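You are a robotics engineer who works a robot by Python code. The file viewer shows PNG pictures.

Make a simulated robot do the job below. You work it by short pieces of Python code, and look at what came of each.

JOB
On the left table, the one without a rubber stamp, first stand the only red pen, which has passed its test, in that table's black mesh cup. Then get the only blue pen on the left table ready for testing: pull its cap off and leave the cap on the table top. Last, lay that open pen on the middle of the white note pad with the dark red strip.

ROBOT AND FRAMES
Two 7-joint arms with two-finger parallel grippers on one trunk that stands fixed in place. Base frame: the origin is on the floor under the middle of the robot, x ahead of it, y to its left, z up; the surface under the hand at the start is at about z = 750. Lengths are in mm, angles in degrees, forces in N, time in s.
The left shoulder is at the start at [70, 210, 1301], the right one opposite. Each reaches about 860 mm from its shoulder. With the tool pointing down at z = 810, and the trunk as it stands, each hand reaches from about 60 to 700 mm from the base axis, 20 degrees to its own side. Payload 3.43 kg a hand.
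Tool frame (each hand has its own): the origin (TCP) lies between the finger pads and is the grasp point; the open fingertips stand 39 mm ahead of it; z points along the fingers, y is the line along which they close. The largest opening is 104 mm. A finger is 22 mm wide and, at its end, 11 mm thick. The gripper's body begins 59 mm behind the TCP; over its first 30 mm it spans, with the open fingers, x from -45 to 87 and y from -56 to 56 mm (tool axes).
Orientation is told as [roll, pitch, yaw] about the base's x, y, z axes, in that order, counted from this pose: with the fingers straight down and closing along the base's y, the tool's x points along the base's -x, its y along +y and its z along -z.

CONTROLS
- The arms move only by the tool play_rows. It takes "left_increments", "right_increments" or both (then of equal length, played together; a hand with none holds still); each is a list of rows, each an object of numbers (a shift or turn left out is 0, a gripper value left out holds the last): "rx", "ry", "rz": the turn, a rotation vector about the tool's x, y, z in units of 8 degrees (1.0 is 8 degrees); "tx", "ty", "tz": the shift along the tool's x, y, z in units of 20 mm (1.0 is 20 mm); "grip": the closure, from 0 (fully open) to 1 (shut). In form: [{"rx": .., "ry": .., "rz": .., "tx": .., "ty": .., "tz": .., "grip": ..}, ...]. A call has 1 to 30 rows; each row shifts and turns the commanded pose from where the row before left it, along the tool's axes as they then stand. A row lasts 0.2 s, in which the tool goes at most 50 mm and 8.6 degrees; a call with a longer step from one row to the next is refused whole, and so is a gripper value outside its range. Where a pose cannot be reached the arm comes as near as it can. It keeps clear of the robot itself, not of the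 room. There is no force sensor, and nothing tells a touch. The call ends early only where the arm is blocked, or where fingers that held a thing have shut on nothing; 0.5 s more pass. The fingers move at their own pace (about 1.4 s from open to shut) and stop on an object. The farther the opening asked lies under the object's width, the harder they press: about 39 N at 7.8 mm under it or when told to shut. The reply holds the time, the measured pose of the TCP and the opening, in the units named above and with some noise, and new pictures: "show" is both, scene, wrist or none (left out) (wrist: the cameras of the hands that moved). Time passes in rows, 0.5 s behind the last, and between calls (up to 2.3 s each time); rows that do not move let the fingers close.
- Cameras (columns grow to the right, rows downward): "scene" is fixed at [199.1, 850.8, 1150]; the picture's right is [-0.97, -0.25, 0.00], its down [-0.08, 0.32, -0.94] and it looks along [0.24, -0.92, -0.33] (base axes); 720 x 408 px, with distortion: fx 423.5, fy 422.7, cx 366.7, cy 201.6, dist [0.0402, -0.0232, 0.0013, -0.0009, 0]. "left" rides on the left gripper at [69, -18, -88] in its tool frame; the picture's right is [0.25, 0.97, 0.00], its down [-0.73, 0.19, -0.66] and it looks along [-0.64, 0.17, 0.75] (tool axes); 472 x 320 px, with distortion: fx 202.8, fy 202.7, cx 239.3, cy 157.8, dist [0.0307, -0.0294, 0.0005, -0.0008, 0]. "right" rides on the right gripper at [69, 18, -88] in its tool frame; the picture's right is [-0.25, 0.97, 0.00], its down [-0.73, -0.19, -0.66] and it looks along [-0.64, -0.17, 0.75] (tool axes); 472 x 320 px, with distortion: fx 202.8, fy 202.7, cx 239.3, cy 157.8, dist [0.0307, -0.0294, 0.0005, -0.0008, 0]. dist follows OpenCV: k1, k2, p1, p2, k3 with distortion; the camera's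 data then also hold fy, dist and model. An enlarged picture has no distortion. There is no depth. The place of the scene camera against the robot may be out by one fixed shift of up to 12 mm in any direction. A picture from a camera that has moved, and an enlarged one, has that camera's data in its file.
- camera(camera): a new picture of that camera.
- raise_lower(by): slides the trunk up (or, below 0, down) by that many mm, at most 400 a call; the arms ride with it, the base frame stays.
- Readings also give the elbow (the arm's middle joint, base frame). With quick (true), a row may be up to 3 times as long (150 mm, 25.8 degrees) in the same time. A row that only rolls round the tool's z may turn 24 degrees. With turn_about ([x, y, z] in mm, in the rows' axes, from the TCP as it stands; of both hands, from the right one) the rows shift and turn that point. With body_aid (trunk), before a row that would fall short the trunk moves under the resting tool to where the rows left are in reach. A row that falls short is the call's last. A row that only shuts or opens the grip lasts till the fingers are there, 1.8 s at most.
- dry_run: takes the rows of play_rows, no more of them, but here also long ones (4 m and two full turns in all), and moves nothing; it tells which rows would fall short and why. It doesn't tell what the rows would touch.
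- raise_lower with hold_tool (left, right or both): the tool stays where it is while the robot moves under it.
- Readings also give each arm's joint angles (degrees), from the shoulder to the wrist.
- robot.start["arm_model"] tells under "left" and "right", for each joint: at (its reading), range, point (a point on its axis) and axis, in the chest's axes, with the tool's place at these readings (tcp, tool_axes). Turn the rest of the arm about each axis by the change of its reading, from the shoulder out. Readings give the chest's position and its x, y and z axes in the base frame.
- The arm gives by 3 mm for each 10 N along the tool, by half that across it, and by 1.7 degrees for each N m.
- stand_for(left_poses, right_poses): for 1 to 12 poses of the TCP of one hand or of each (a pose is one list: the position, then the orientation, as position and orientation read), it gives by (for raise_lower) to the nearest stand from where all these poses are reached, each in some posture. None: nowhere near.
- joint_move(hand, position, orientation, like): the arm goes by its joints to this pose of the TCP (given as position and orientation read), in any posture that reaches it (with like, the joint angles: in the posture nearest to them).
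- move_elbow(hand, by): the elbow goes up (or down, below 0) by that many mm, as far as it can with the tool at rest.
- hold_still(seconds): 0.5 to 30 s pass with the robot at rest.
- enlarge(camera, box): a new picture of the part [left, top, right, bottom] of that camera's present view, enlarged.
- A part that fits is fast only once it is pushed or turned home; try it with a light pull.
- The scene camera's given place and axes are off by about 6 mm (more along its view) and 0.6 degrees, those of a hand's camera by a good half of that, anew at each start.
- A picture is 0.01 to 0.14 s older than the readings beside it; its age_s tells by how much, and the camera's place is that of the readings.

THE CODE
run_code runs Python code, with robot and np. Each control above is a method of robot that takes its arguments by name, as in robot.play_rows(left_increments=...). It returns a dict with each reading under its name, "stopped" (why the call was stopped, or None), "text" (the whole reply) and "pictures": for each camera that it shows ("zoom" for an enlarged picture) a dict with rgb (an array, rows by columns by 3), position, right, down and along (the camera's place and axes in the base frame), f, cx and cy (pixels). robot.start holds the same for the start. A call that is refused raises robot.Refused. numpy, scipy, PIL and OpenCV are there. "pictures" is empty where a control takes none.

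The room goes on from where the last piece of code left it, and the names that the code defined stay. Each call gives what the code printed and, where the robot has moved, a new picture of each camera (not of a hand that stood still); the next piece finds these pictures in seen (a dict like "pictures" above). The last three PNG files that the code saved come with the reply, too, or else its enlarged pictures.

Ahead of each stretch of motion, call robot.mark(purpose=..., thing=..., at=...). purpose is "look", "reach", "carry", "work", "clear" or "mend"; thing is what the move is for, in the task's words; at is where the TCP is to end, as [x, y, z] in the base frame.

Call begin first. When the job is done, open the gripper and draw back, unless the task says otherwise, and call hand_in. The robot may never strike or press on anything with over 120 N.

Request:
begin()

```text
The code runs in /workdir/runs/start0.
time_s: 0.0
left_position: [510.7, 63.7, 1166.2]
left_orientation: [0.0, 0.0, 0.0]
left_opening: 104.2
left_joint angles: [115.5, 14.0, -101.4, 92.8, -83.7, 24.1, 167.7]
left_elbow: [389.6, 265.8, 1445.2]
right_position: [477.5, -311.4, 1150.6]
right_orientation: [0.1, 0.1, 0.0]
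right_opening: 103.7
right_joint angles: [-37.0, 145.1, 26.4, 110.3, -51.2, 29.7, 151.8]
right_elbow: [270.9, -403.2, 1524.3]
trunk travel left (down, up): [-796.0, 144.0]
chest position: [6.2, -1.9, 1301.5]
chest axes: [[1.0, -0.0002, -0.0042], [0.0002, 1.0, 0.001], [0.0042, -0.001, 1.0]]
at 0 s; pictures: scene, right, left
```

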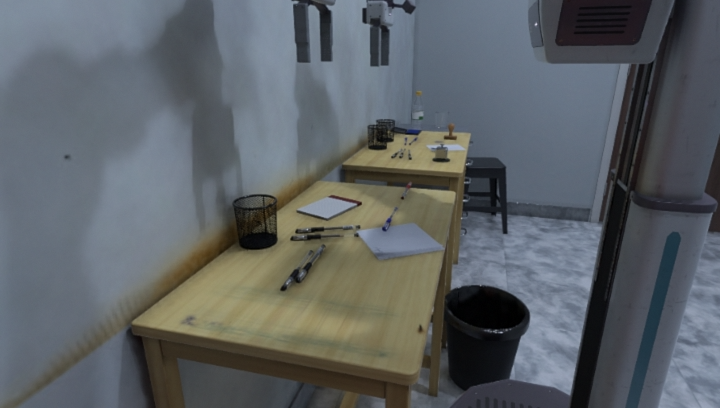

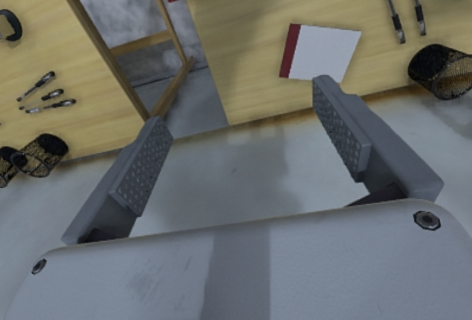

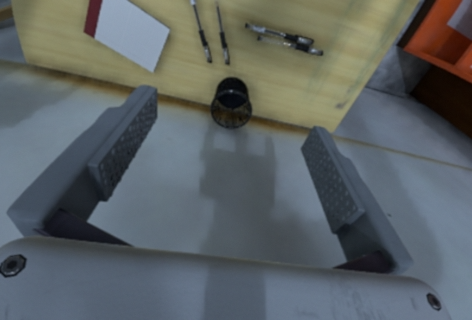

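```python
import json
from PIL import Image
s=robot.start
print(s.keys())
for k,v in s['pictures'].items():
    print(k,{a:b for a,b in v.items() if a!='rgb'})
print(s['arm_model'])
z1=robot.enlarge(camera='scene',box=[220,160,480,310])
z2=robot.enlarge(camera='scene',box=[340,170,460,250])
z3=robot.enlarge(camera='scene',box=[265,210,385,300])
for z in (z1,z2,z3): print({a:(b if a!='rgb' else b.shape) for a,b in z['pictures']['zoom'].items()})
```

```text
dict_keys(['stopped', 'text', 'time_s', 'left_position', 'left_orientation', 'left_opening', 'left_joint angles', 'left_elbow', 'right_position', 'right_orientation', 'right_opening', 'right_joint angles', 'right_elbow', 'trunk travel left (down, up)', 'chest position', 'chest axes', 'pictures', 'arm_model'])
scene {'position': array([ 199.1,  850.8, 1150. ]), 'right': array([-0.9684, -0.2494,  0.    ]), 'down': array([-0.0817,  0.3172, -0.9448]), 'along': array([ 0.2356, -0.915 , -0.3276]), 'f': 423.5, 'cx': 366.7, 'cy': 201.6, 'fy': 422.7, 'dist': array([ 0.0402, -0.0232,  0.0013, -0.0009,  0.    ]), 'model': 'radial', 'age_s': 0.063}
right {'position': array([ 408.8, -294.8, 1236.4]), 'right': array([0.2527, 0.9675, 0.0017]), 'down': array([ 0.7295, -0.1917,  0.6565]), 'along': array([ 0.6355, -0.1647, -0.7543]), 'f': 202.8, 'cx': 239.3, 'cy': 157.8, 'fy': 202.7, 'dist': array([ 0.0307, -0.0294,  0.0005, -0.0008,  0.    ]), 'model': 'radial', 'age_s': 0.021}
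left {'position': array([ 442.7,   45.1, 1254.6]), 'right': array([-2.531e-01,  9.675e-01, -8.000e-04]), 'down': array([0.7284, 0.1911, 0.658 ]), 'along': array([ 0.6368,  0.166 , -0.7529]), 'f': 202.8, 'cx': 239.3, 'cy': 157.8, 'fy': 202.7, 'dist': array([ 0.0307, -0.0294,  0.0005, -0.0008,  0.    ]), 'model': 'radial', 'age_s': 0.031}
{'left': {'at': [115.46, 13.97, -101.43, 92.82, -83.73, 24.13, 167.7], 'range': [[-66.0, 170.0], [-23.0, 147.0], [-147.0, 147.0], [2.0, 144.0], [-84.0, 84.0], [-115.0, 115.0], [-172.0, 172.0]], 'point': [[64.6, 140.2, 0.4], [64.6, 210.8, 0.3], [157.7, 236.6, 45.1], [384.2, 267.9, 147.4], [468.2, 59.2, 138.7], [499.1, 65.6, 69.8], [499.5, 65.5, 14.8]], 'axis': [[0.0, -1.0, 0.001], [-0.4336, 0.0009, 0.9011], [-0.8744, -0.2419, -0.4205], [0.3819, 0.1913, -0.9042], [-0.8881, -0.1948, -0.4164], [-0.2126, 0.9771, -0.0038], [-0.009, 0.002, 1.0]], 'slides': [False, False, False, False, False, False, False], 'tcp': [500.8, 65.2, -129.7], 'tool_axes': [[-1.0, 0.0005, -0.009], [0.0005, 1.0, -0.002], [0.009, -0.002, -1.0]]}, 'right': {'at': [-36.98, 145.1, 26.4, 110.25, -51.22, 29.74, 151.79], 'range': [[-66.0, 170.0], [-23.0, 147.0], [-147.0, 147.0], [2.0, 144.0], [-84.0, 84.0], [-115.0, 115.0], [-172.0, 172.0]], 'point': [[64.6, -137.5, 0.7], [64.6, -208.2, 0.7], [116.9, -269.1, 70.8], [265.2, -400.1, 224.3], [432.5, -292.1, 119.1], [466.1, -309.9, 53.6], [466.5, -310.0, -1.4]], 'axis': [[0.0, -1.0, 0.001], [-0.8013, 0.0006, 0.5982], [0.4906, -0.5715, 0.6578], [-0.0497, 0.7353, 0.6759], [0.7615, -0.41, 0.5021], [0.4727, 0.8812, 0.0027], [0.0074, -0.0009, -1.0]], 'slides': [False, False, False, False, False, False, False], 'tcp': [467.5, -310.1, -145.9], 'tool_axes': [[-1.0, 0.0, -0.0074], [0.0, 1.0, -0.0009], [0.0074, -0.0009, -1.0]]}}
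{'position': array([ 199.1,  850.8, 1150. ]), 'right': array([-0.9684, -0.2494,  0.    ]), 'down': array([-0.0817,  0.3172, -0.9448]), 'along': array([ 0.2356, -0.915 , -0.3276]), 'f': 1162.0, 'cx': 405.0, 'cy': 114.3, 'age_s': 0.063, 'rgb': (411, 720, 3)}
{'position': array([ 199.1,  850.8, 1150. ]), 'right': array([-0.9684, -0.2494,  0.    ]), 'down': array([-0.0817,  0.3172, -0.9448]), 'along': array([ 0.2356, -0.915 , -0.3276]), 'f': 2175.7, 'cx': 189.1, 'cy': 162.4, 'age_s': 0.063, 'rgb': (411, 720, 3)}
{'position': array([ 199.1,  850.8, 1150. ]), 'right': array([-0.9684, -0.2494,  0.    ]), 'down': array([-0.0817,  0.3172, -0.9448]), 'along': array([ 0.2356, -0.915 , -0.3276]), 'f': 1938.1, 'cx': 550.1, 'cy': -38.4, 'age_s': 0.063, 'rgb': (411, 720, 3)}
at 0 s; pictures: 002_zoom.png, 003_zoom.png, 004_zoom.png
```

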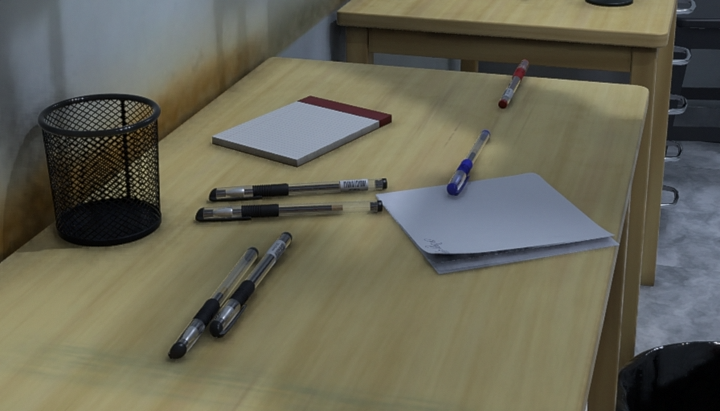

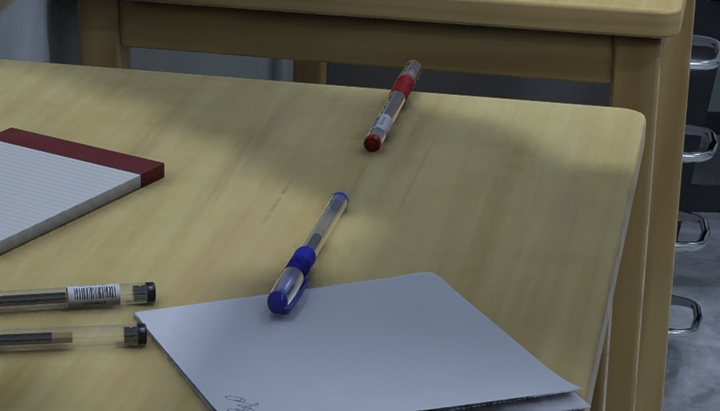

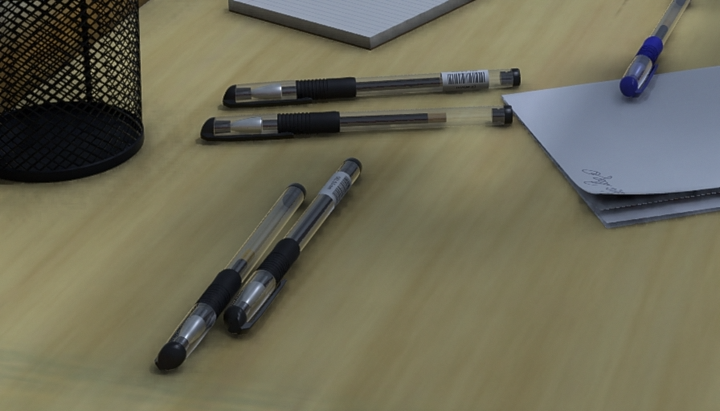

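```python
import cv2
from scipy.spatial.transform import Rotation as Rot
np.set_printoptions(precision=2,suppress=True,linewidth=150)
def ray(p,u,v):
    if 'dist' in p and p['dist'] is not None:
        K=np.array([[p['f'],0,p['cx']],[0,p.get('fy',p['f']),p['cy']],[0,0,1.]])
        x,y=cv2.undistortPoints(np.array([[[u,v]]],float),K,np.array(p['dist'],float))[0,0]
    else:
        x=(u-p['cx'])/p['f']; y=(v-p['cy'])/p.get('fy',p['f'])
    d=p['along']+x*p['right']+y*p['down']
    return np.array(p['position'],float),d/np.linalg.norm(d)
def onz(p,u,v,z):
    o,d=ray(p,u,v); return o+d*(z-o[2])/d[2]
def proj(p,P):
    q=np.array(P,float)-p['position']
    c=np.array([q@p['right'],q@p['down'],q@p['along']])
    K=np.array([[p['f'],0,p['cx']],[0,p.get('fy',p['f']),p['cy']],[0,0,1.]])
    d=np.array(p['dist'],float) if p.get('dist') is not None else np.zeros(5)
    return cv2.projectPoints(c.reshape(1,3),np.zeros(3),np.zeros(3),K,d)[0].ravel()
def tri(*obs):
    A=np.zeros((3,3));b=np.zeros(3);L=[]
    for p,u,v in obs:
        o,d=ray(p,u,v);M=np.eye(3)-np.outer(d,d);A+=M;b+=M@o;L.append((o,M))
    X=np.linalg.solve(A,b)
    return X,[round(float(np.linalg.norm(M@(X-o))),1) for o,M in L]
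Z1,Z2,Z3=[z['pictures']['zoom'] for z in (z1,z2,z3)]
print('red',onz(Z2,372,143,756),onz(Z2,414,65,756))
print('blue',onz(Z2,278,302,757),onz(Z2,340,197,756))
print('pad',[onz(Z1,*q,758) for q in [(212,137),(297,160),(392,114),(309,96)]])
print('cup',onz(Z1,108,222,752))
print('table',[onz(Z1,*q,750) for q in [(270,57),(648,87),(584,400)]])
za=robot.enlarge(camera='scene',box=[375,195,415,240])['pictures']['zoom']
zb=robot.enlarge(camera='left',box=[60,0,340,160])['pictures']['zoom']
zc=robot.enlarge(camera='right',box=[240,0,472,130])['pictures']['zoom']
```

```text
red [ 390.34 -308.08  756.  ] [ 391.27 -468.01  756.  ]
blue [392.24 -65.18 757.  ] [ 391.3  -215.49  756.  ]
pad [array([ 646.37, -131.73,  758.  ]), array([545.57, -94.22, 758.  ]), array([ 494.22, -241.64,  758.  ]), array([ 596.33, -276.6 ,  758.  ])]
cup [654.98  62.93 752.  ]
table [array([ 700.34, -432.66,  750.  ]), array([ 244.95, -425.69,  750.  ]), array([246.49, 225.38, 750.  ])]
at 0 s; pictures: 005_zoom.png, 006_zoom.png, 007_zoom.png
```

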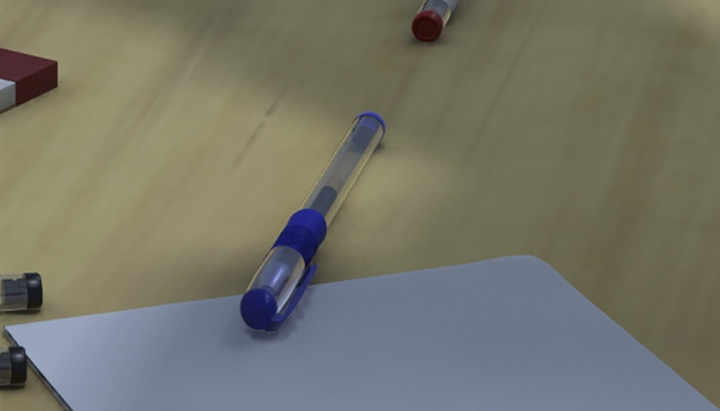

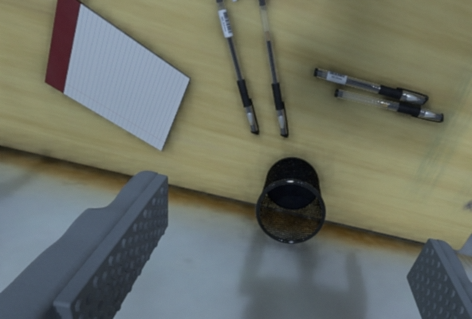

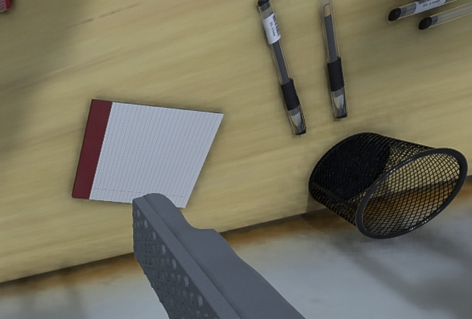

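```python
print('pad A',tri((Z1,212,137),(zb,162,151)))
print('pad B',tri((Z1,297,160),(zb,189,78),(zc,223,113)))
print('pad C',tri((Z1,392,114),(zc,92,99)))
print('pad D',tri((Z1,309,96),(zb,45,82),(zc,73,198)))
print('cup top',tri((Z1,100,113),(zb,291,211),(zc,411,193)))
print('pen tips',tri((Z3,225,96),(zb,255,134),(zc,301,134)),tri((Z3,203,129),(zb,285,136),(zc,340,118)))
zd=robot.enlarge(camera='scene',box=[280,0,420,80])['pictures']['zoom']
ze=robot.enlarge(camera='scene',box=[215,185,300,255])['pictures']['zoom']
zf=robot.enlarge(camera='scene',box=[385,175,430,205])['pictures']['zoom']
```

```text
pad A (array([ 643.22, -107.14,  769.21]), [7.7, 7.7])
pad B (array([545.83, -76.27, 764.69]), [6.4, 7.9, 1.7])
pad C (array([ 491.03, -215.41,  767.96]), [3.9, 3.9])
pad D (array([ 593.73, -246.75,  768.35]), [7.5, 8.3, 0.8])
cup top (array([646.11,  79.13, 852.34]), [2.1, 5.9, 4.8])
pen tips (array([591.07,  13.09, 762.71]), [5.3, 7.4, 2.4]) (array([584.85,  52.58, 761.46]), [4.6, 6.7, 2.8])
at 0 s; pictures: 008_zoom.png, 009_zoom.png, 010_zoom.png
```

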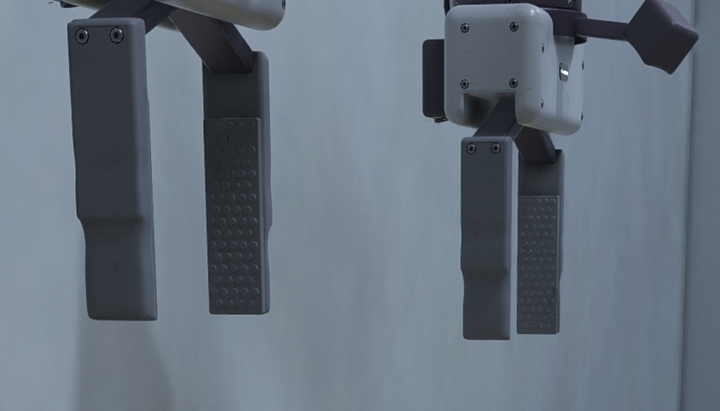

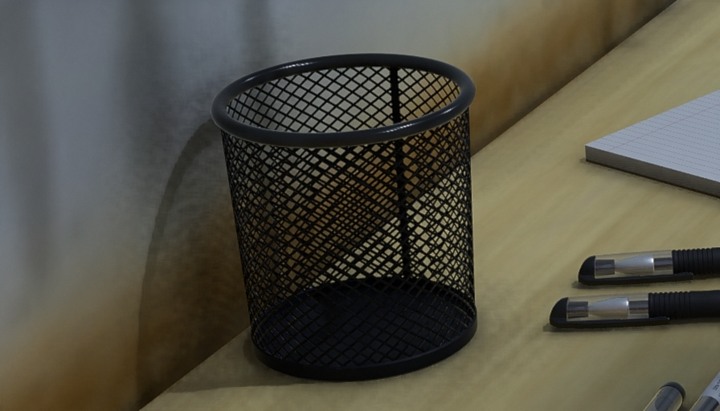

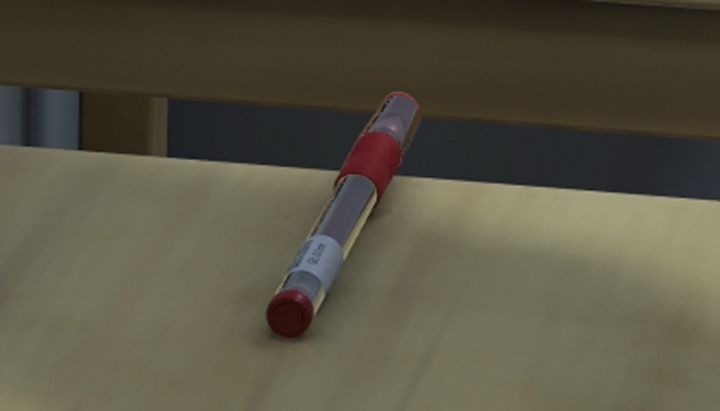

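```python
from scipy.optimize import least_squares
AM=s['arm_model']
R0=np.diag([-1.,1,-1])
def o2R(o): return Rot.from_euler('xyz',o,degrees=True).as_matrix()@R0
def R2o(R): return Rot.from_matrix(R@R0).as_euler('xyz',degrees=True)
last=dict(s)
def chest(r=None):
    r=r or last
    return np.array(r['chest position'],float),np.array(r['chest axes'],float).T
def fk(hand,q,dz=0,pts=False):
    m=AM[hand];R=np.eye(3);t=np.zeros(3);P=[]
    for i in range(7):
        a=np.array(m['axis'][i]);a=a/np.linalg.norm(a);p=np.array(m['point'][i])
        P.append(R@p+t)
        Ri=Rot.from_rotvec(a*np.radians(q[i]-m['at'][i])).as_matrix()
        t=t+R@(p-Ri@p);R=R@Ri
    c,C=chest();c=c+[0,0,dz]
    pos=c+C@(R@np.array(m['tcp'])+t);RR=C@R@np.array(m['tool_axes']).T
    if pts: return pos,RR,[c+C@p for p in P]
    return pos,RR
for h in('left','right'):
    p,R=fk(h,s[h+'_joint angles']);print(p,R2o(R))
def ik(hand,pos,R,q0,dz=0,w=0.02):
    rg=np.array(AM[hand]['range']);q0=np.clip(np.array(q0,float),rg[:,0]+.1,rg[:,1]-.1)
    def f(q):
        p,RR=fk(hand,q,dz)
        return np.r_[p-pos,np.degrees(Rot.from_matrix(RR@R.T).as_rotvec())*4,w*(q-q0)]
    r=least_squares(f,q0,bounds=(rg[:,0],rg[:,1]),max_nfev=60)
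    return r.x,np.linalg.norm(r.fun[:6])
def pose(hand,r=None):
    r=r or last
    return np.array(r[hand+'_position'],float),o2R(r[hand+'_orientation'])
def row(p0,Ra,p1,Rb,g=None):
    t=Ra.T@(np.array(p1)-p0)/20;r=np.degrees(Rot.from_matrix(Ra.T@Rb).as_rotvec())/8
    d=dict(tx=float(t[0]),ty=float(t[1]),tz=float(t[2]),rx=float(r[0]),ry=float(r[1]),rz=float(r[2]))
    if g is not None:d['grip']=float(g)
    return d
def frame(z,x):
    z=np.array(z,float);z/=np.linalg.norm(z);x=np.array(x,float);x=x-z*(x@z);x/=np.linalg.norm(x)
    return np.c_[x,np.cross(z,x),z]
def longrows(hand,wps):
    p,R=pose(hand);out=[]
    for p1,R1 in wps:
        out.append(row(p,R,p1,R1));p,R=np.array(p1,float),R1
    return out
sd=lambda a:np.sin(np.radians(a));cd=lambda a:np.cos(np.radians(a))
for th in (0,20,35):
  for az in (30,60,80):
    Rg=frame([0,sd(th),-cd(th)],[0,-1,0])
    G=np.array([391,-385,756.])
    Rc=frame([cd(az)*cd(th),sd(az)*cd(th),-sd(th)],[0,0,1])
    C=np.array([648,75,960.])
    wps=[(G-Rg[:,2]*150,Rg),(G-Rg[:,2]*45,Rg),(G-Rg[:,2]*45+[0,0,80],Rg),(C-Rc[:,2]*45,Rc),(C-Rc[:,2]*45-[0,0,80],Rc)]
    print(th,az,robot.dry_run(right_increments=longrows('right',wps))['text'])
```

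```text
[ 506.83   63.24 1170.26] [-0.12 -0.36 -0.02]
[ 472.85 -311.83 1153.05] [-0.   -0.17  0.02]
0 30 right hand would fall short: row 2, 3, 4, 5 (row 2: joint 1 at its end (1 is at the shoulder); short by 93.0 mm and 0.0 degrees; another posture of the arm reaches the last pose; with body_aid the robot looks for a place from which the rows are in reach)
0 60 right hand would fall short: row 2, 3, 4, 5 (row 2: joint 1 at its end (1 is at the shoulder); short by 93.0 mm and 0.0 degrees; another posture of the arm reaches the last pose; with body_aid the robot looks for a place from which the rows are in reach)
0 80 right hand would fall short: row 2, 3, 4, 5 (row 2: joint 1 at its end (1 is at the shoulder); short by 93.0 mm and 0.0 degrees; the last pose is in reach with the trunk moved by -150.0 mm; with body_aid the robot looks for a place from which the rows are in reach)
20 30 right hand would fall short: row 2, 3, 4, 5 (row 2: joint 1 at its end (1 is at the shoulder); short by 99.0 mm and 0.0 degrees; another posture of the arm reaches the last pose; with body_aid the robot looks for a place from which the rows are in reach)
20 60 right hand would fall short: row 2, 3, 4, 5 (row 2: joint 1 at its end (1 is at the shoulder); short by 99.0 mm and 0.0 degrees; another posture of the arm reaches the last pose; with body_aid the robot looks for a place from which the rows are in reach)
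20 80 right hand would fall short: row 2, 3, 4, 5 (row 2: joint 1 at its end (1 is at the shoulder); short by 99.0 mm and 0.0 degrees; another posture of the arm reaches the last pose; with body_aid the robot looks for a place from which the rows are in reach)
35 30 right hand would fall short: row 1, 2, 3, 4, 5 (row 1: joint 1 at its end (1 is at the shoulder); short by 40.0 mm and 12.0 degrees; another posture of the arm reaches the last pose; with body_aid the robot looks for a place from which the rows are in reach)
35 60 right hand would fall short: row 1, 2, 3, 4, 5 (row 1: joint 1 at its end (1 is at the shoulder); short by 40.0 mm and 12.0 degrees; another posture of the arm reaches the last pose; with body_aid the robot looks for a place from which the rows are in reach)
35 80 right hand would fall short: row 1, 2, 3, 4, 5 (row 1: joint 1 at its end (1 is at the shoulder); short by 40.0 mm and 12.0 degrees; another posture of the arm reaches the last pose; with body_aid the robot looks for a place from which the rows are in reach)
at 0 s; pictures: scene
```

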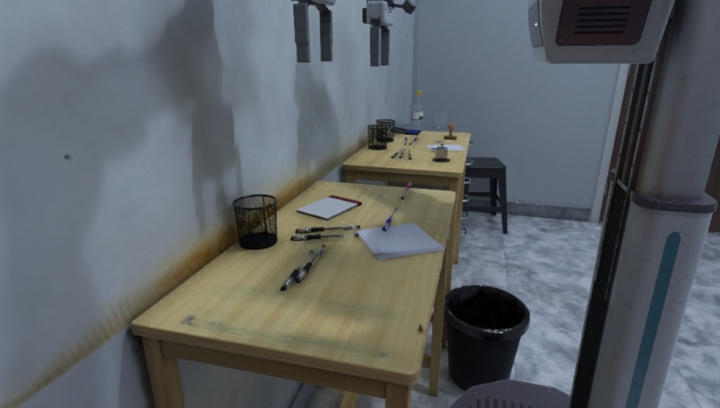

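```python
import time
def rodr(a,t):
    K=np.array([[0,-a[2],a[1]],[a[2],0,-a[0]],[-a[1],a[0],0]]);return np.eye(3)+np.sin(t)*K+(1-np.cos(t))*K@K
MD={h:dict(A=np.array(AM[h]['axis'])/np.linalg.norm(AM[h]['axis'],axis=1)[:,None],P=np.array(AM[h]['point']),at=np.array(AM[h]['at']),rg=np.array(AM[h]['range']),tcp=np.array(AM[h]['tcp']),T=np.array(AM[h]['tool_axes']).T) for h in AM}
def fkj(hand,q,cz):
    m=MD[hand];R=np.eye(3);t=np.array([6.2,-1.9,cz]);P=np.zeros((7,3));A=np.zeros((7,3))
    R=np.array(s['chest axes']).T.copy()
    for i in range(7):
        P[i]=R@m['P'][i]+t;A[i]=R@m['A'][i]
        Ri=rodr(m['A'][i],np.radians(q[i]-m['at'][i]));t=t+R@(m['P'][i]-Ri@m['P'][i]);R=R@Ri
    p=R@m['tcp']+t
    J=np.r_[np.cross(A,p-P).T*np.pi/180,A.T*4]
    return p,R@m['T'],J,P
def ikf(hand,pos,R,q,cz,it=40,center=0.0):
    rg=MD[hand]['rg'];q=np.array(q,float).copy();mid=rg.mean(1);half=(rg[:,1]-rg[:,0])/2
    for k in range(it):
        p,RR,J,P=fkj(hand,q,cz)
        e=np.r_[pos-p,np.degrees(cv2.Rodrigues(R@RR.T)[0].ravel())*4]
        n=np.linalg.norm(e)
        if n<0.3 and (k>2 or not center):break
        if n>120:e*=120/n
        free=np.ones(7)
        for _ in range(2):
            Jf=J*free;Ji=Jf.T@np.linalg.inv(Jf@Jf.T+0.1*np.eye(6));dq=Ji@e
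            if center and k<3:
                g=-((q-mid)/half)**5*center*free;dq+=g-Ji@Jf@g
            bad=((q+dq<rg[:,0])&(q<=rg[:,0]+.01))|((q+dq>rg[:,1])&(q>=rg[:,1]-.01))
            if not bad.any():break
            free[bad]=0
        q=np.clip(q+dq,rg[:,0],rg[:,1])
    return q,n
def margin(hand,q):
    rg=MD[hand]['rg'];return np.minimum(q-rg[:,0],rg[:,1]-q).min()
def interp(p0,Ra,p1,Rb,ds=40,da=8):
    rv=Rot.from_matrix(Ra.T@Rb).as_rotvec()
    n=int(max(1,np.ceil(np.linalg.norm(p1-p0)/ds),np.ceil(np.degrees(np.linalg.norm(rv))/da)))
    return [(p0+(p1-p0)*i/n,Ra@Rot.from_rotvec(rv*i/n).as_matrix()) for i in range(1,n+1)]
def track(hand,q,wps,cz,center=6):
    p,R,_,_=fkj(hand,q,cz);out=[]
    for p1,R1 in wps:
        worst=0;mm=999
        for pp,RR in interp(p,R,np.array(p1,float),R1):
            q,n=ikf(hand,pp,RR,q,cz,15,center);worst=max(worst,n);mm=min(mm,margin(hand,q))
        out.append((q.copy(),worst,mm,fkj(hand,q,cz)[3][3]));p,R=np.array(p1,float),R1
    return out
rng=np.random.default_rng(0)
def sols(hand,pos,R,cz,N=40):
    rg=MD[hand]['rg'];S=[]
    for i in range(N):
        q,n=ikf(hand,pos,R,rng.uniform(rg[:,0],rg[:,1]),cz,50)
        if n<1:
            for k in range(15): q,n=ikf(hand,pos,R,q,cz,8,10)
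            if n<1 and all(np.abs(q-x).max()>25 for x in S):S.append(q)
    return sorted(S,key=lambda q:-margin(hand,q))
th=25;az=45
Rg=frame([0,sd(th),-cd(th)],[0,-1,0]);G=np.array([391,-375,756.])
Rc=frame([cd(az)*cd(th),sd(az)*cd(th),-sd(th)],[0,0,1]);C=np.array([648,75,960.])
B=np.array([391,-165,756.]);Rp=Rot.from_euler('z',-19,degrees=True).as_matrix()@Rg
wps=[(G-Rg[:,2]*150,Rg),(G-Rg[:,2]*45,Rg),(G-Rg[:,2]*45+[0,0,80],Rg),(C-Rc[:,2]*45,Rc),(C-Rc[:,2]*45-[0,0,80],Rc),(B-Rg[:,2]*150,Rg),(B-Rg[:,2]*45,Rg),(np.array([560,-200,766])-Rp[:,2]*45,Rp)]
t0=time.time()
for cz in (1301,1200,1100,1000):
    print('cz',cz,'from start')
    for o in track('right',s['right_joint angles'],wps,cz): print('   ',o[0].round(),round(o[1],1),round(o[2]),o[3].round())
    for q in sols('right',*wps[0],cz,25):
        T=track('right',q,wps,cz)
        print('  alt',q.round(),[(round(o[1]),round(o[2])) for o in T],T[0][3].round())
print(time.time()-t0)
```

```text
cz 1301 from start
    [-66. 124.  -1.  93.  -4.  30.  38.] 7.9 0 [ 263. -505. 1354.]
    [-66. 147. -66.  99.  79.  21.  77.] 127.7 0 [ 334. -427. 1405.]
    [-66. 120.  10.  99. -16.  24.  36.] 80.2 0 [ 249. -515. 1348.]
    [-66. 147.  27. 115.  22. -19. -77.] 174.1 0 [ 361. -392. 1401.]
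    [-66. 147.  28. 116.  14. -16. -75.] 226.4 0 [ 361. -392. 1401.]
    [-66. 147.   3. 119.   5.   2.  62.] 214.5 0 [ 356. -402. 1395.]
    [-66. 147.  -4. 122.  17.  -3.  58.] 145.1 0 [ 354. -405. 1394.]
    [-66. 147.  19. 106. -12.   3.  85.] 156.9 0 [ 359. -395. 1398.]
  alt [ 63.  74. -89.  85. -60.  20.  11.] [(0, 24), (0, 29), (0, 27), (0, 28), (0, 45), (0, 16), (0, 23), (0, 28)] [ 184. -544. 1245.]
  alt [ 91.  25. 132.  83.  71.  14.  75.] [(0, 13), (0, 8), (0, 10), (37, 0), (31, 0), (39, 0), (0, 8), (0, 9)] [ 384. -379. 1289.]
cz 1200 from start
    [-44. 115.   5. 100. -34.  34.  30.] 0.2 7 [ 198. -531. 1290.]
    [-66. 128.  -0. 100.  -2.  24.  43.] 3.3 0 [ 281. -492. 1261.]
    [-48. 127.  -6. 107. -11.  28.  43.] 0.1 9 [ 246. -497. 1319.]
    [-66. 147.  31. 115.  27. -22. -78.] 121.2 0 [ 361. -390. 1301.]
    [-66. 147.  28. 115.  24. -19. -78.] 161.7 0 [ 361. -392. 1300.]
    [-59. 130.  25. 125. -24.   7.  62.] 154.2 0 [ 289. -474. 1299.]
    [-66. 147.  10. 123.   0.  -1.  65.] 44.6 0 [ 358. -399. 1295.]
    [-66. 147.  16. 102.  -2.   9.  85.] 62.7 0 [ 359. -397. 1297.]
  alt [-43. 120.  -4. 100. -23.  35.  34.] [(0, 23), (3, 0), (0, 9), (121, 0), (162, 0), (154, 0), (45, 0), (63, 0)] [ 213. -519. 1309.]
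  alt [110.  24. 128.  96.  66.  25.  69.] [(0, 18), (0, 11), (0, 15), (48, 0), (44, 0), (46, 0), (0, 6), (0, 7)] [ 373. -376. 1292.]
  alt [ 82.  80. -92.  94. -74.  22.  16.] [(0, 10), (0, 17), (0, 16), (0, 18), (0, 45), (0, 14), (0, 22), (0, 28)] [ 163. -554. 1186.]
cz 1100 from start
    [-23. 117.   1. 103. -48.  41.  30.] 0.2 6 [ 162. -527. 1236.]
    [-44. 115.  10. 107. -35.  28.  36.] 0.1 22 [ 201. -530. 1191.]
    [-27. 116.   6. 110. -45.  35.  38.] 0.1 31 [ 170. -527. 1229.]
    [-66. 147.  57. 113.  -6. -20. -66.] 57.4 0 [ 362. -382. 1212.]
    [-66. 147.  36. 114.  20. -22. -75.] 104.4 0 [ 362. -389. 1203.]
    [-45. 124.  36. 129. -41.  19.  70.] 85.3 0 [ 239. -496. 1232.]
    [-63. 134.  33. 127. -26.   3.  70.] 0.1 3 [ 314. -453. 1195.]
    [-66. 143.  33.  97. -21.  19.  82.] 0.2 0 [ 349. -412. 1196.]
  alt [-24. 116.   3. 102. -50.  41.  29.] [(0, 31), (0, 21), (0, 31), (57, 0), (104, 0), (85, 0), (0, 3), (0, 0)] [ 161. -529. 1231.]
  alt [127.  21. 123. 101.  64.  37.  70.] [(0, 20), (0, 17), (0, 18), (55, 0), (53, 0), (105, 0), (0, 7), (0, 8)] [ 339. -362. 1279.]
  alt [ 122.   79. -118.   98.  -84.   30.   19.] [(0, 0), (0, 7), (0, 5), (0, 8), (0, 39), (0, 13), (0, 15), (0, 23)] [ 157. -554. 1136.]
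cz 1000 from start
    [-12. 124.   0. 101. -55.  53.  29.] 0.2 6 [ 143. -504. 1190.]
    [-23. 117.   5. 110. -46.  37.  39.] 0.0 26 [ 164. -525. 1139.]
    [-13. 122.   5. 109. -52.  47.  40.] 0.0 25 [ 143. -510. 1179.]
    [-66. 147.  73. 109. -20. -17. -61.] 67.3 0 [ 361. -379. 1120.]
    [-66. 147.  60. 112.  -9. -19. -65.] 174.9 0 [ 362. -382. 1113.]
    [-35. 122.  47. 128. -53.  34.  75.] 81.0 0 [ 205. -500. 1158.]
    [-49. 129.  42. 132. -39.  15.  78.] 0.1 12 [ 268. -472. 1140.]
    [-55. 140.  40. 100. -34.  26.  83.] 0.1 7 [ 316. -426. 1143.]
  alt [-12. 125.  -1. 101. -53.  53.  30.] [(0, 22), (0, 25), (0, 25), (67, 0), (175, 0), (81, 0), (0, 12), (0, 7)] [ 143. -501. 1194.]
  alt [141.  19. 120.  99.  66.  50.  78.] [(0, 18), (0, 20), (0, 18), (55, 0), (56, 0), (57, 0), (0, 8), (0, 9)] [ 289. -349. 1246.]
2.249009847640991
at 0 s; pictures: none, as the robot has not moved
```

```python
for h,obs in(('left',[(209,313),(263,314)]),('right',[(517,333),(556,334)])):
    p,R=pose(h)
    for x,o in zip((-11,11),obs): print(h,proj(zd,p+R@[x,-52,39]),o)
for h in('left','right'):
    p,R=pose(h)
    print(h,[proj(s['pictures'][h],p+R@[x,y,39]).round(1) for y in(-52,52) for x in(-11,11)])
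q0=np.array(s['right_joint angles'])
S=sols('right',*wps[0],1301,60)
for q in S: print(q.round())
q1,_=ikf('right',*wps[0],[63,74,-89,85,-60,20,11],1301)
for q1 in (q1,ikf('right',*wps[0],[30,75,-70,85,-50,20,11],1301)[0]):
  print(q1.round())
  for a in np.linspace(0,1,9):
    p,R,_,P=fkj('right',q0+(q1-q0)*a,1301);print('  ',p.round(),R2o(R).round(),P[3].round())
zr1=robot.enlarge(camera='right',box=[100,105,200,225])['pictures']['zoom']
zr2=robot.enlarge(camera='right',box=[295,65,395,185])['pictures']['zoom']
zl1=robot.enlarge(camera='left',box=[80,75,380,240])['pictures']['zoom']
```

```text
left [180.35 341.13] (209, 313)
left [233.78 341.51] (263, 314)
right [486.68 353.94] (517, 333)
right [526.12 354.19] (556, 334)
left [array([163.6, 110.5]), array([164.1,  79.4]), array([301.6, 141.4]), array([315.6, 117.1])]
right [array([178.8, 143.8]), array([164.8, 119.4]), array([318.8, 113. ]), array([318.7,  81.7])]
[ 66.  74. -93.  86. -59.  20.  11.]
[ 91.  25. 132.  83.  71.  14.  75.]
[ 63.  74. -89.  85. -60.  20.  11.]
   [ 473. -312. 1153.] [-0. -0.  0.] [ 272. -402. 1524.]
   [ 459. -421. 1180.] [-1. -6.  1.] [ 206. -451. 1526.]
   [ 422. -507. 1176.] [  0. -10.   3.] [ 145. -493. 1505.]
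   [ 379. -560. 1141.] [  2. -12.   8.] [  98. -526. 1463.]
   [ 348. -577. 1083.] [  5. -15.  16.] [  72. -550. 1409.]
   [ 337. -562. 1018.] [  8. -18.  28.] [  70. -563. 1351.]
   [ 344. -525.  959.] [  8. -22.  45.] [  92. -566. 1299.]
   [ 364. -479.  916.] [  5. -25.  66.] [ 132. -559. 1262.]
   [ 391. -438.  892.] [  0. -25.  90.] [ 184. -544. 1245.]
[ 48.  73. -66.  83. -69.  15.   7.]
   [ 473. -312. 1153.] [-0. -0.  0.] [ 272. -402. 1524.]
   [ 465. -412. 1177.] [-1. -6.  2.] [ 213. -451. 1522.]
   [ 435. -494. 1175.] [ -1. -10.   6.] [ 159. -493. 1500.]
   [ 398. -549. 1145.] [  0. -12.  12.] [ 115. -526. 1461.]
   [ 368. -573. 1094.] [  2. -14.  20.] [  89. -549. 1409.]
   [ 352. -567. 1032.] [  5. -16.  32.] [  83. -563. 1352.]
   [ 353. -536.  972.] [  6. -19.  47.] [  97. -566. 1298.]
   [ 368. -490.  924.] [  4. -23.  67.] [ 130. -558. 1252.]
   [ 391. -438.  892.] [ -0. -25.  90.] [ 176. -541. 1222.]
at 0 s; pictures: 021_zoom.png, 022_zoom.png, 023_zoom.png
```

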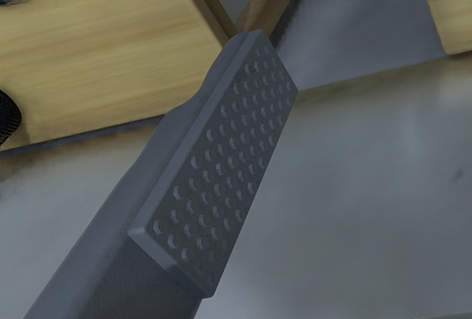

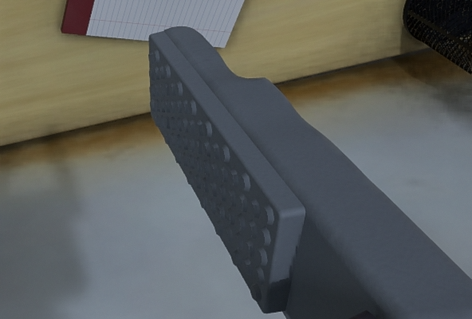

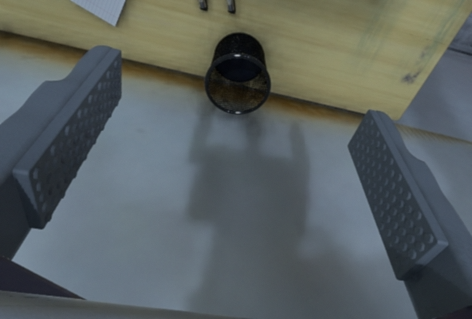

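```python
NOM={'left':dict(p=np.array([69,-18,-88.])),'right':dict(p=np.array([69,18,-88.]))}
CAL={k:np.zeros(6) for k in('scene','left','right')}
def cor(p,cam,c=None):
    c=CAL[cam] if c is None else c
    M=np.c_[p['right'],p['down'],p['along']];q=dict(p)
    q['position']=p['position']+M@c[:3];M2=M@Rot.from_rotvec(np.radians(c[3:])).as_matrix()
    q['right'],q['down'],q['along']=M2.T;return q
def angres(p,X,u,v):
    o,d=ray(p,u,v);w=X-o;w=w/np.linalg.norm(w);e=w-d
    return np.array([e@p['right'],e@p['down'],e@p['along']])
KN=[] # cam,pic,u,v,hand pose,(sx,sy),opening,sigma(rad)
pl,Rl=pose('left',s);pr,Rr=pose('right',s)
KN+=[('scene',zd,209,313,(pl,Rl),(-1,-1),.001),('scene',zd,263,314,(pl,Rl),(1,-1),.001),('scene',zd,517,333,(pr,Rr),(-1,-1),.001),('scene',zd,556,334,(pr,Rr),(1,-1),.001)]
def toolpose_from_pic(p,h):
    p0=s['pictures'][h];pp,RR=pose(h,s)
    M0=np.c_[p0['right'],p0['down'],p0['along']];M=np.c_[p['right'],p['down'],p['along']]
    Rt=M@M0.T@RR
    return p['position']-Rt@NOM[h]['p'],Rt
for h in('left','right'):
    p0=s['pictures'][h];pp,RR=pose(h,s);print(h,RR.T@(p0['position']-pp),(RR.T@np.c_[p0['right'],p0['down'],p0['along']]).T.round(4).tolist())
print(zr1['position'],zr2['position'],zl1['position'],zb['position'],zc['position'])
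for i in range(4):
    r=robot.camera(camera='right');print(r.keys() if i==0 else '',r['pictures']['right']['position'],r['pictures']['right']['along'].round(4).tolist(),r.get('right_position'))
```

```text
left [ 68.  -18.6 -88.4] [[0.2531, 0.9675, 0.0008], [-0.7284, 0.1911, -0.658], [-0.6368, 0.166, 0.7529]]
right [ 68.85  16.75 -85.65] [[-0.2527, 0.9675, -0.0005], [-0.7284, -0.1906, -0.6581], [-0.6368, -0.166, 0.7529]]
[ 408.8 -294.8 1236.4] [ 408.8 -294.8 1236.4] [ 442.7   45.1 1254.6] [ 442.7   45.1 1254.6] [ 408.8 -294.8 1236.4]
dict_keys(['stopped', 'text', 'taken', 'pictures']) [ 408.8 -294.8 1236.4] [0.6355, -0.1647, -0.7543] None
 [ 408.8 -294.8 1236.4] [0.6355, -0.1647, -0.7543] None
 [ 408.8 -294.8 1236.4] [0.6355, -0.1647, -0.7543] None
 [ 408.8 -294.8 1236.4] [0.6355, -0.1647, -0.7543] None
at 0 s; pictures: none, as the robot has not moved
```

```python
NOM['left']['M']=np.array([[0.2527,0.9675,0],[-0.7284,0.1903,-0.6581],[-0.6368,0.1663,0.7529]]).T
NOM['right']['M']=np.array([[-0.2527,0.9675,0],[-0.7284,-0.1903,-0.6581],[-0.6368,-0.1663,0.7529]]).T
def tp(p,h):
    M=np.c_[p['right'],p['down'],p['along']];Rt=Rot.from_matrix(M@NOM[h]['M'].T).as_matrix()
    return p['position']-Rt@NOM[h]['p'],Rt
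TL=tp(zl1,'left');TR=tp(zr1,'right')
W=lambda T,v:T[0]+T[1]@np.array(v,float)
hw=10.3
KN=[('scene',zd,209,313,W(TL,[-hw,-52,38.7]),.0012),('scene',zd,263,314,W(TL,[hw,-52,38.7]),.0012),('scene',zd,517,333,W(TR,[-hw,-52,38.7]),.0012),('scene',zd,556,334,W(TR,[hw,-52,38.7]),.0012),
('right',zr1,263,30,W(TR,[hw,-52,38.7]),.003),('right',zr1,298,92,W(TR,[-hw,-52,38.7]),.003),('right',zr2,149,35,W(TR,[hw,52,38.7]),.003),('right',zr2,151,112,W(TR,[-hw,52,38.7]),.003),
('left',zl1,121,48,W(TL,[hw,-52,38.7]),.004),('left',zl1,121,96,W(TL,[-hw,-52,38.7]),.004),('left',zl1,368,109,W(TL,[hw,52,38.7]),.004),('left',zl1,348,146,W(TL,[-hw,52,38.7]),.004)]
PT={'padA':[('scene',ze,586,146),('left',zb,162,151)],
'padB':[('scene',Z3,371,37),('left',zb,189,78),('right',zc,223,113)],
'padC':[('scene',Z2,164,163),('right',zc,92,99)],
'padD':[('scene',Z2,12,128),('left',zb,45,82),('right',zc,73,198)],
'k1':[('scene',Z3,224,98),('left',zb,255,135),('right',zc,301,135)],
'k2':[('scene',Z3,202,131),('left',zb,285,137),('right',zc,340,119)],
'k3':[('scene',Z3,353,166),('left',zb,316,72),('right',zc,392,15)],
'k4':[('scene',Z3,297,191),('left',zb,336,93),('right',zc,422,24)],
}
def bundle(verbose=True):
    names=list(PT);cams=list(CAL)
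    X0=[tri(*[(cor(p,c),u,v) for c,p,u,v in PT[n]])[0] for n in names]
    sg={'scene':[8,8,9,.45,.45,.45],'left':[2.5,2.5,3,.25,.25,.25],'right':[2.5,2.5,3,.25,.25,.25]}
    def f(x):
        cal={c:x[6*i:6*i+6] for i,c in enumerate(cams)};r=[cal[c]/sg[c] for c in cams]
        for c,p,u,v,X,sig in KN:r.append(angres(cor(p,c,cal[c]),X,u,v)/sig)
        for i,n in enumerate(names):
            X=x[18+3*i:21+3*i]
            for c,p,u,v in PT[n]:
                D=np.linalg.norm(X0[i]-p['position'])
                r.append(angres(cor(p,c,cal[c]),X,u,v)/np.hypot(1/p['f'],0.6/D))
        return np.concatenate(r)
    r=least_squares(f,np.r_[np.concatenate([CAL[c] for c in cams]),np.ravel(X0)],loss='soft_l1')
    cov=np.linalg.inv(r.jac.T@r.jac);sdv=np.sqrt(np.diag(cov))
    for i,c in enumerate(cams):CAL[c]=r.x[6*i:6*i+6];print(c,CAL[c],sdv[6*i:6*i+6])
    out={}
    for i,n in enumerate(names):
        out[n]=r.x[18+3*i:21+3*i];print(n,out[n],sdv[18+3*i:21+3*i],tri(*[(cor(p,c),u,v) for c,p,u,v in PT[n]])[1])
    print('cost',r.cost);return out
X=bundle()
for z in (755,758):
  c=cor(zf,'scene');print('red',onz(c,289,315,z),onz(c,404,104,z))
  c=cor(za,'scene');print('blue',onz(c,371,125,z),onz(c,257,310,z))
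```

```text
scene [-3.41  2.57  4.24 -0.38 -0.59 -0.05] [3.76 4.09 6.69 0.19 0.21 0.21]
left [ 1.07 -4.87  5.01  0.11  0.14  0.06] [0.72 0.64 0.88 0.2  0.23 0.18]
right [ 2.52  1.86  1.11 -0.09 -0.02  0.14] [0.62 0.59 0.66 0.2  0.2  0.16]
padA [ 650.53 -105.29  756.52] [2.31 2.7  3.1 ] [0.6, 0.6]
padB [551.65 -71.34 756.27] [1.59 1.68 2.82] [0.3, 0.4, 0.5]
padC [ 501.91 -210.09  756.18] [1.57 1.82 2.73] [0.6, 0.6]
padD [ 600.77 -244.36  756.69] [1.85 1.94 2.82] [0.8, 0.6, 0.5]
k1 [598.08  19.04 753.29] [1.8  1.88 2.98] [0.5, 0.8, 0.7]
k2 [591.7   58.85 753.04] [1.8  1.86 3.03] [0.5, 1.0, 0.5]
k3 [506.19  78.76 753.82] [1.54 1.86 3.04] [0.2, 0.4, 0.4]
k4 [521.54 109.97 753.86] [1.59 1.94 3.09] [0.1, 0.2, 0.2]
cost 8.197623115254668
red [ 400.75 -273.01  755.  ] [ 402.35 -427.16  755.  ]
blue [ 400.36 -183.14  755.  ] [402.11 -42.62 755.  ]
red [ 399.23 -264.41  758.  ] [ 400.83 -417.37  758.  ]
blue [ 398.85 -175.22  758.  ] [400.58 -35.78 758.  ]
at 0 s; pictures: none, as the robot has not moved
```

```python
def upd(r):
    global last
    for k,v in r.items():
        if k!='pictures':last[k]=v
    print(r['text']);return r
G=np.array([402,-372,755.]);th=25
Rg=frame([0,sd(th),-cd(th)],[0,-1,0])
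H=G-Rg[:,2]*165
robot.mark(purpose='reach',thing='red pen',at=(G-Rg[:,2]*48).round().tolist())
r=upd(robot.joint_move(hand='right',position=H.tolist(),orientation=R2o(Rg).tolist(),like=[60,74,-85,87,-60,20,11]))
```

```text
time_s: 4.5
left_position: [510.5, 63.8, 1166.3]
left_orientation: [0.1, 0.0, 0.0]
left_opening: 104.2
left_joint angles: [115.5, 14.1, -101.5, 92.7, -83.8, 24.2, 167.4]
left_elbow: [390.1, 266.2, 1446.2]
right_position: [401.5, -441.4, 904.7]
right_orientation: [0.1, -25.1, 89.8]
right_opening: 103.7
right_joint angles: [61.5, 73.9, -82.2, 84.3, -65.6, 19.1, 9.4]
right_elbow: [184.1, -543.6, 1242.2]
trunk travel left (down, up): [-796.0, 144.0]
chest position: [4.8, -2.7, 1299.9]
chest axes: [[1.0, 0.0, -0.0037], [0.0, 1.0, 0.0019], [0.0037, -0.0019, 1.0]]
at 5 s; pictures: scene, right
```

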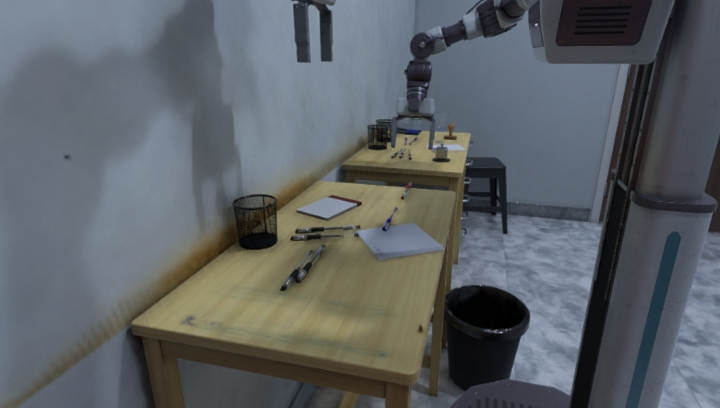

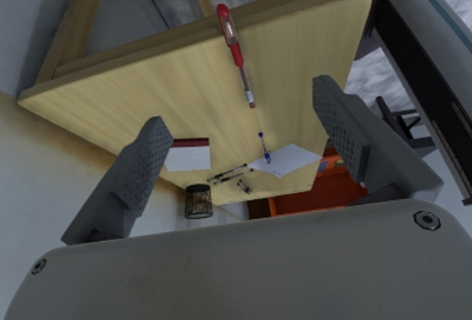

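```python
def en(c,b):return robot.enlarge(camera=c,box=b)['pictures']['zoom']
def save(name,*ps,k=1,gain=1.0):
    ims=[cv2.resize(p['rgb'],None,fx=k,fy=k,interpolation=cv2.INTER_CUBIC) for p in ps]
    Image.fromarray(np.clip(np.vstack(ims)*gain,0,255).astype(np.uint8)).save(name)
a1=en('right',[160,0,320,112]);a2=en('right',[160,125,300,222]);a3=en('scene',[365,95,465,155])
print(tp(a1,'right')[0],R2o(tp(a1,'right')[1]))
save('a1.png',a1,k=2,gain=1.4);save('a2.png',a2,k=2,gain=1.4);save('a3.png',a3,gain=1.3)
```

```text
[ 401.38 -440.47  903.32] [  0.1  -25.02  89.92]
at 5 s; pictures: a1.png, a2.png, a3.png
```

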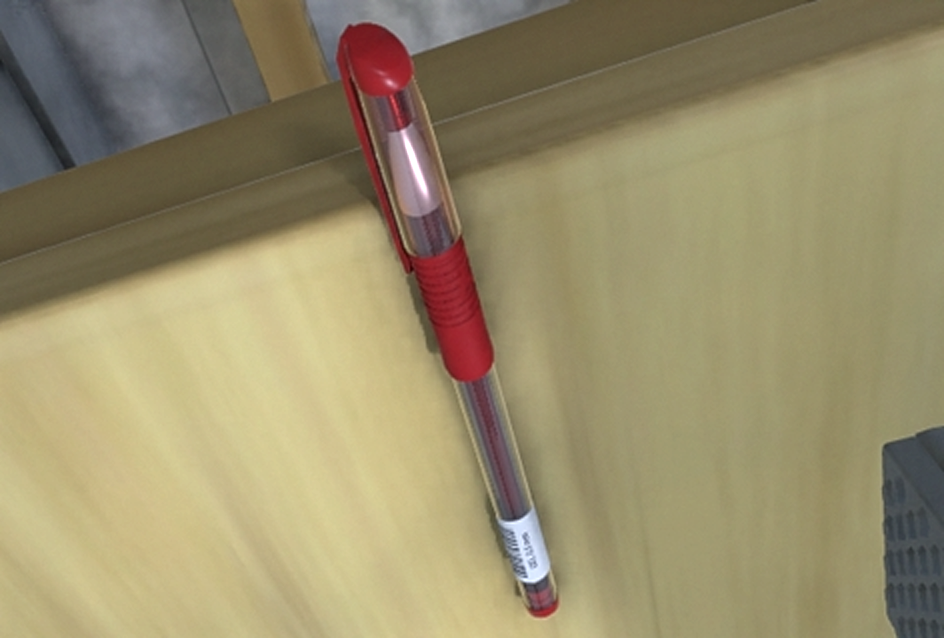

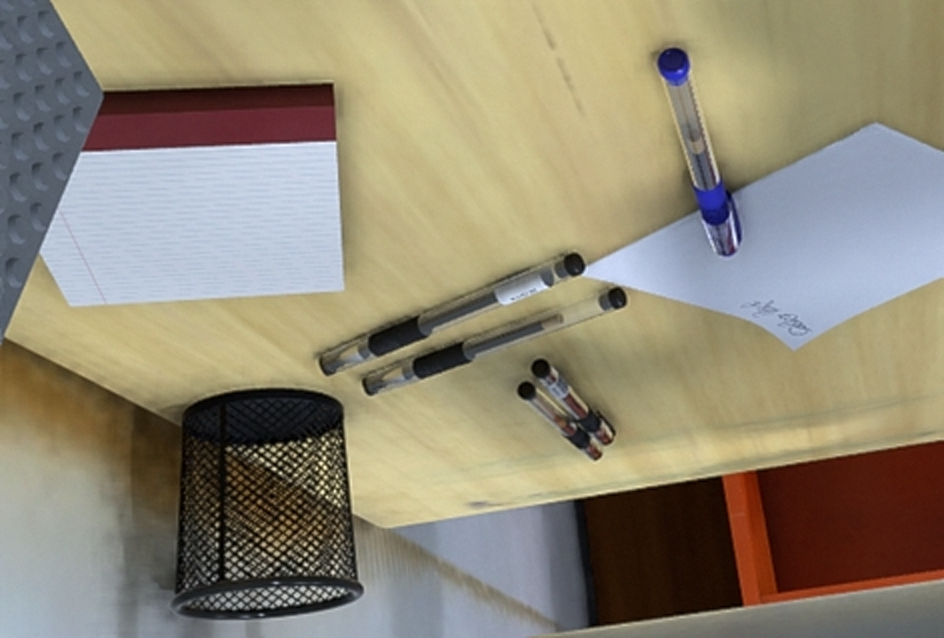

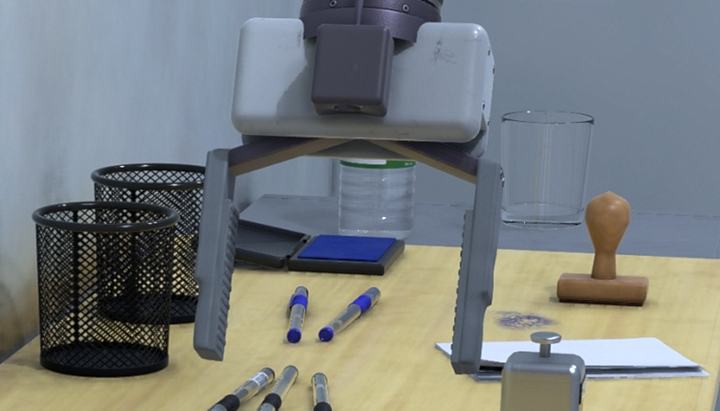

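```python
pp,RR=pose('right');print(RR.T@(a1['position']-pp))
NOM['right']['p']=np.array([68.9,17.5,-86.3]);NOM['left']['p']=np.array([68.3,-18.4,-88.3])
TL=tp(zl1,'left');TR=tp(zr1,'right');TR2=tp(a1,'right')
KN=[('scene',zd,209,313,W(TL,[-hw,-52,38.7]),.0012),('scene',zd,263,314,W(TL,[hw,-52,38.7]),.0012),('scene',zd,517,333,W(TR,[-hw,-52,38.7]),.0012),('scene',zd,556,334,W(TR,[hw,-52,38.7]),.0012),
('right',zr1,263,30,W(TR,[hw,-52,38.7]),.008),('right',zr1,298,92,W(TR,[-hw,-52,38.7]),.008),('right',zr2,149,35,W(TR,[hw,52,38.7]),.008),('right',zr2,151,112,W(TR,[-hw,52,38.7]),.008),
('left',zl1,121,48,W(TL,[hw,-52,38.7]),.008),('left',zl1,121,96,W(TL,[-hw,-52,38.7]),.008),('left',zl1,368,109,W(TL,[hw,52,38.7]),.008),('left',zl1,348,146,W(TL,[-hw,52,38.7]),.008),
('scene',a3,223,360,W(TR2,[hw,-52,38.7]),.001),('scene',a3,455,373,W(TR2,[hw,52,38.7]),.001)]
h2=lambda u,v:((u-.5)/2,(v-.5)/2)
PT['padA'].append(('right',a2,*h2(71,306)));PT['padB'].append(('right',a2,*h2(344,290)));PT['padC'].append(('right',a2,*h2(333,104)))
PT['k3'].append(('right',a2,*h2(541,369)));PT['k4'].append(('right',a2,*h2(526,391)))
PT['paper1']=[('scene',Z3,502,95),('right',a2,*h2(585,269))]
PT['btail']=[('scene',za,370,126),('right',a2,*h2(673,65))]
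PT['rtail']=[('scene',zf,289,314),('right',a1,*h2(541,600))]
X=bundle()
c=cor(a1,'right')
for n,q in dict(cap=(377,52),capend=(437,255),gripend=(468,362),tail=(541,602)).items():print(n,onz(c,*h2(*q),755))
for c,p,u,v,Xk,sg in KN:print(c,(angres(cor(p,c),Xk,u,v)*np.linalg.norm(Xk-p['position'])))
```

```text
[ 68.66  17.91 -86.46]
scene [-3.03  6.15  2.68 -0.18 -0.49 -0.32] [3.14 3.41 3.52 0.15 0.15 0.17]
left [ 1.85 -4.95  4.18  0.29  0.03  0.07] [0.87 0.93 1.57 0.21 0.21 0.19]
right [ 3.59  3.2  -1.26  0.09 -0.36 -0.03] [0.97 0.82 1.2  0.13 0.17 0.14]
padA [ 648.57 -106.24  755.63] [1.23 1.55 1.28] [0.5, 0.8, 0.4]
padB [549.54 -72.06 755.83] [1.1  1.42 1.28] [0.3, 0.2, 0.2, 0.2]
padC [ 499.67 -211.3   756.36] [0.89 1.25 1.09] [0.6, 0.6, 0.1]
padD [ 598.84 -245.79  756.56] [1.23 1.68 1.44] [0.6, 0.3, 0.5]
k1 [596.22  18.15 752.01] [1.43 1.75 1.63] [0.6, 0.6, 0.7]
k2 [589.82  58.09 751.62] [1.48 1.75 1.66] [0.2, 1.0, 0.8]
k3 [504.03  78.28 752.79] [1.35 1.71 1.51] [0.3, 0.5, 0.8, 0.3]
k4 [519.42 109.55 752.64] [1.41 1.76 1.56] [0.2, 0.4, 0.6, 0.3]
paper1 [461.56 -28.24 749.17] [1.88 3.   1.6 ] [1.7, 1.7]
btail [ 399.31 -187.76  753.92] [0.97 1.77 1.06] [0.5, 0.5]
rtail [ 399.81 -281.71  753.61] [0.81 1.44 0.98] [0.1, 0.1]
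cost 13.311124257210388
cap [ 400.51 -427.92  755.  ]
capend [ 400.47 -390.63  755.  ]
gripend [ 400.57 -365.12  755.  ]
tail [ 400.   -282.56  755.  ]
scene [0.87 0.08 0.12]
scene [-0.59 -0.09 -0.08]
scene [-0.21  0.52  0.18]
scene [-1.25  0.16  0.11]
right [0.64 0.13 0.27]
right [ 0.78 -0.22  0.23]
right [0.06 0.38 0.12]
right [0.14 0.62 0.1 ]
left [0.21 0.65 0.31]
left [0.33 0.   0.13]
left [ 0.05 -0.13 -0.04]
left [-0.36 -0.67  0.08]
scene [ 1.85 -0.11 -0.14]
scene [ 0.1  -0.18 -0.04]
at 5 s; pictures: none, as the robot has not moved
```

```python
CMD={'right':(H.copy(),Rg.copy()),'left':pose('left',s)}
def rows_from(hand,path,grips=None):
    p,R=CMD[hand];out=[]
    for i,(p1,R1) in enumerate(path):
        g=None if grips is None else (grips if np.isscalar(grips) else grips[i])
        out.append(row(p,R,p1,R1,g));p,R=np.array(p1,float),R1
    return out
def play(right=None,left=None,gr=None,gl=None,dry=False,**kw):
    a={}
    if right is not None:a['right_increments']=rows_from('right',right,gr)
    if left is not None:a['left_increments']=rows_from('left',left,gl)
    if dry: print(robot.dry_run(**a)['text']);return
    r=upd(robot.play_rows(**a,**kw))
    for h,pth in(('right',right),('left',left)):
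        if pth is not None:
            CMD[h]=(np.array(pth[-1][0],float),pth[-1][1]);p,R=pose(h)
            print(h,'err',p-CMD[h][0],np.degrees(Rot.from_matrix(R@CMD[h][1].T).as_rotvec()))
    return r
def line(a,b,n,ease=True):
    rv=Rot.from_matrix(a[1].T@b[1]).as_rotvec();out=[]
    for i in range(1,n+1):
        t=i/n
        if ease:t=0.4*t+0.6*(3*t*t-2*t**3)
        out.append((a[0]+(np.array(b[0])-a[0])*t,a[1]@Rot.from_rotvec(rv*t).as_matrix()))
    return out
G=np.array([400.4,-370.5,754.5])
r=play(right=line(CMD['right'],(G-Rg[:,2]*108,Rg),5),gr=0.7)
b1=en('right',[150,30,330,152]);b3=en('scene',[360,140,460,200])
save('b1.png',b1,k=2,gain=1.4);save('b3.png',b3,k=2,gain=1.3)
```

```text
time_s: 6.0
left_position: [510.6, 63.8, 1166.3]
left_orientation: [0.1, 0.0, 0.0]
left_opening: 104.2
left_joint angles: [115.5, 14.1, -101.5, 92.7, -83.8, 24.2, 167.5]
left_elbow: [390.1, 266.2, 1446.2]
right_position: [400.9, -416.1, 852.5]
right_orientation: [0.3, -24.9, 89.8]
right_opening: 31.1
right_joint angles: [55.0, 69.6, -83.0, 83.2, -58.0, 15.9, 11.1]
right_elbow: [196.9, -532.4, 1217.1]
right joints allow a turn about the tool's z of: [170.0, -190.0]
trunk travel left (down, up): [-796.0, 144.0]
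chest position: [5.0, -2.6, 1299.9]
chest axes: [[1.0, 0.0, -0.0038], [0.0, 1.0, 0.0019], [0.0038, -0.0019, 1.0]]
right err [0.5  0.04 0.12] [-0.1   0.27 -0.07]
at 6 s; pictures: scene, right, b1.png, b3.png
```

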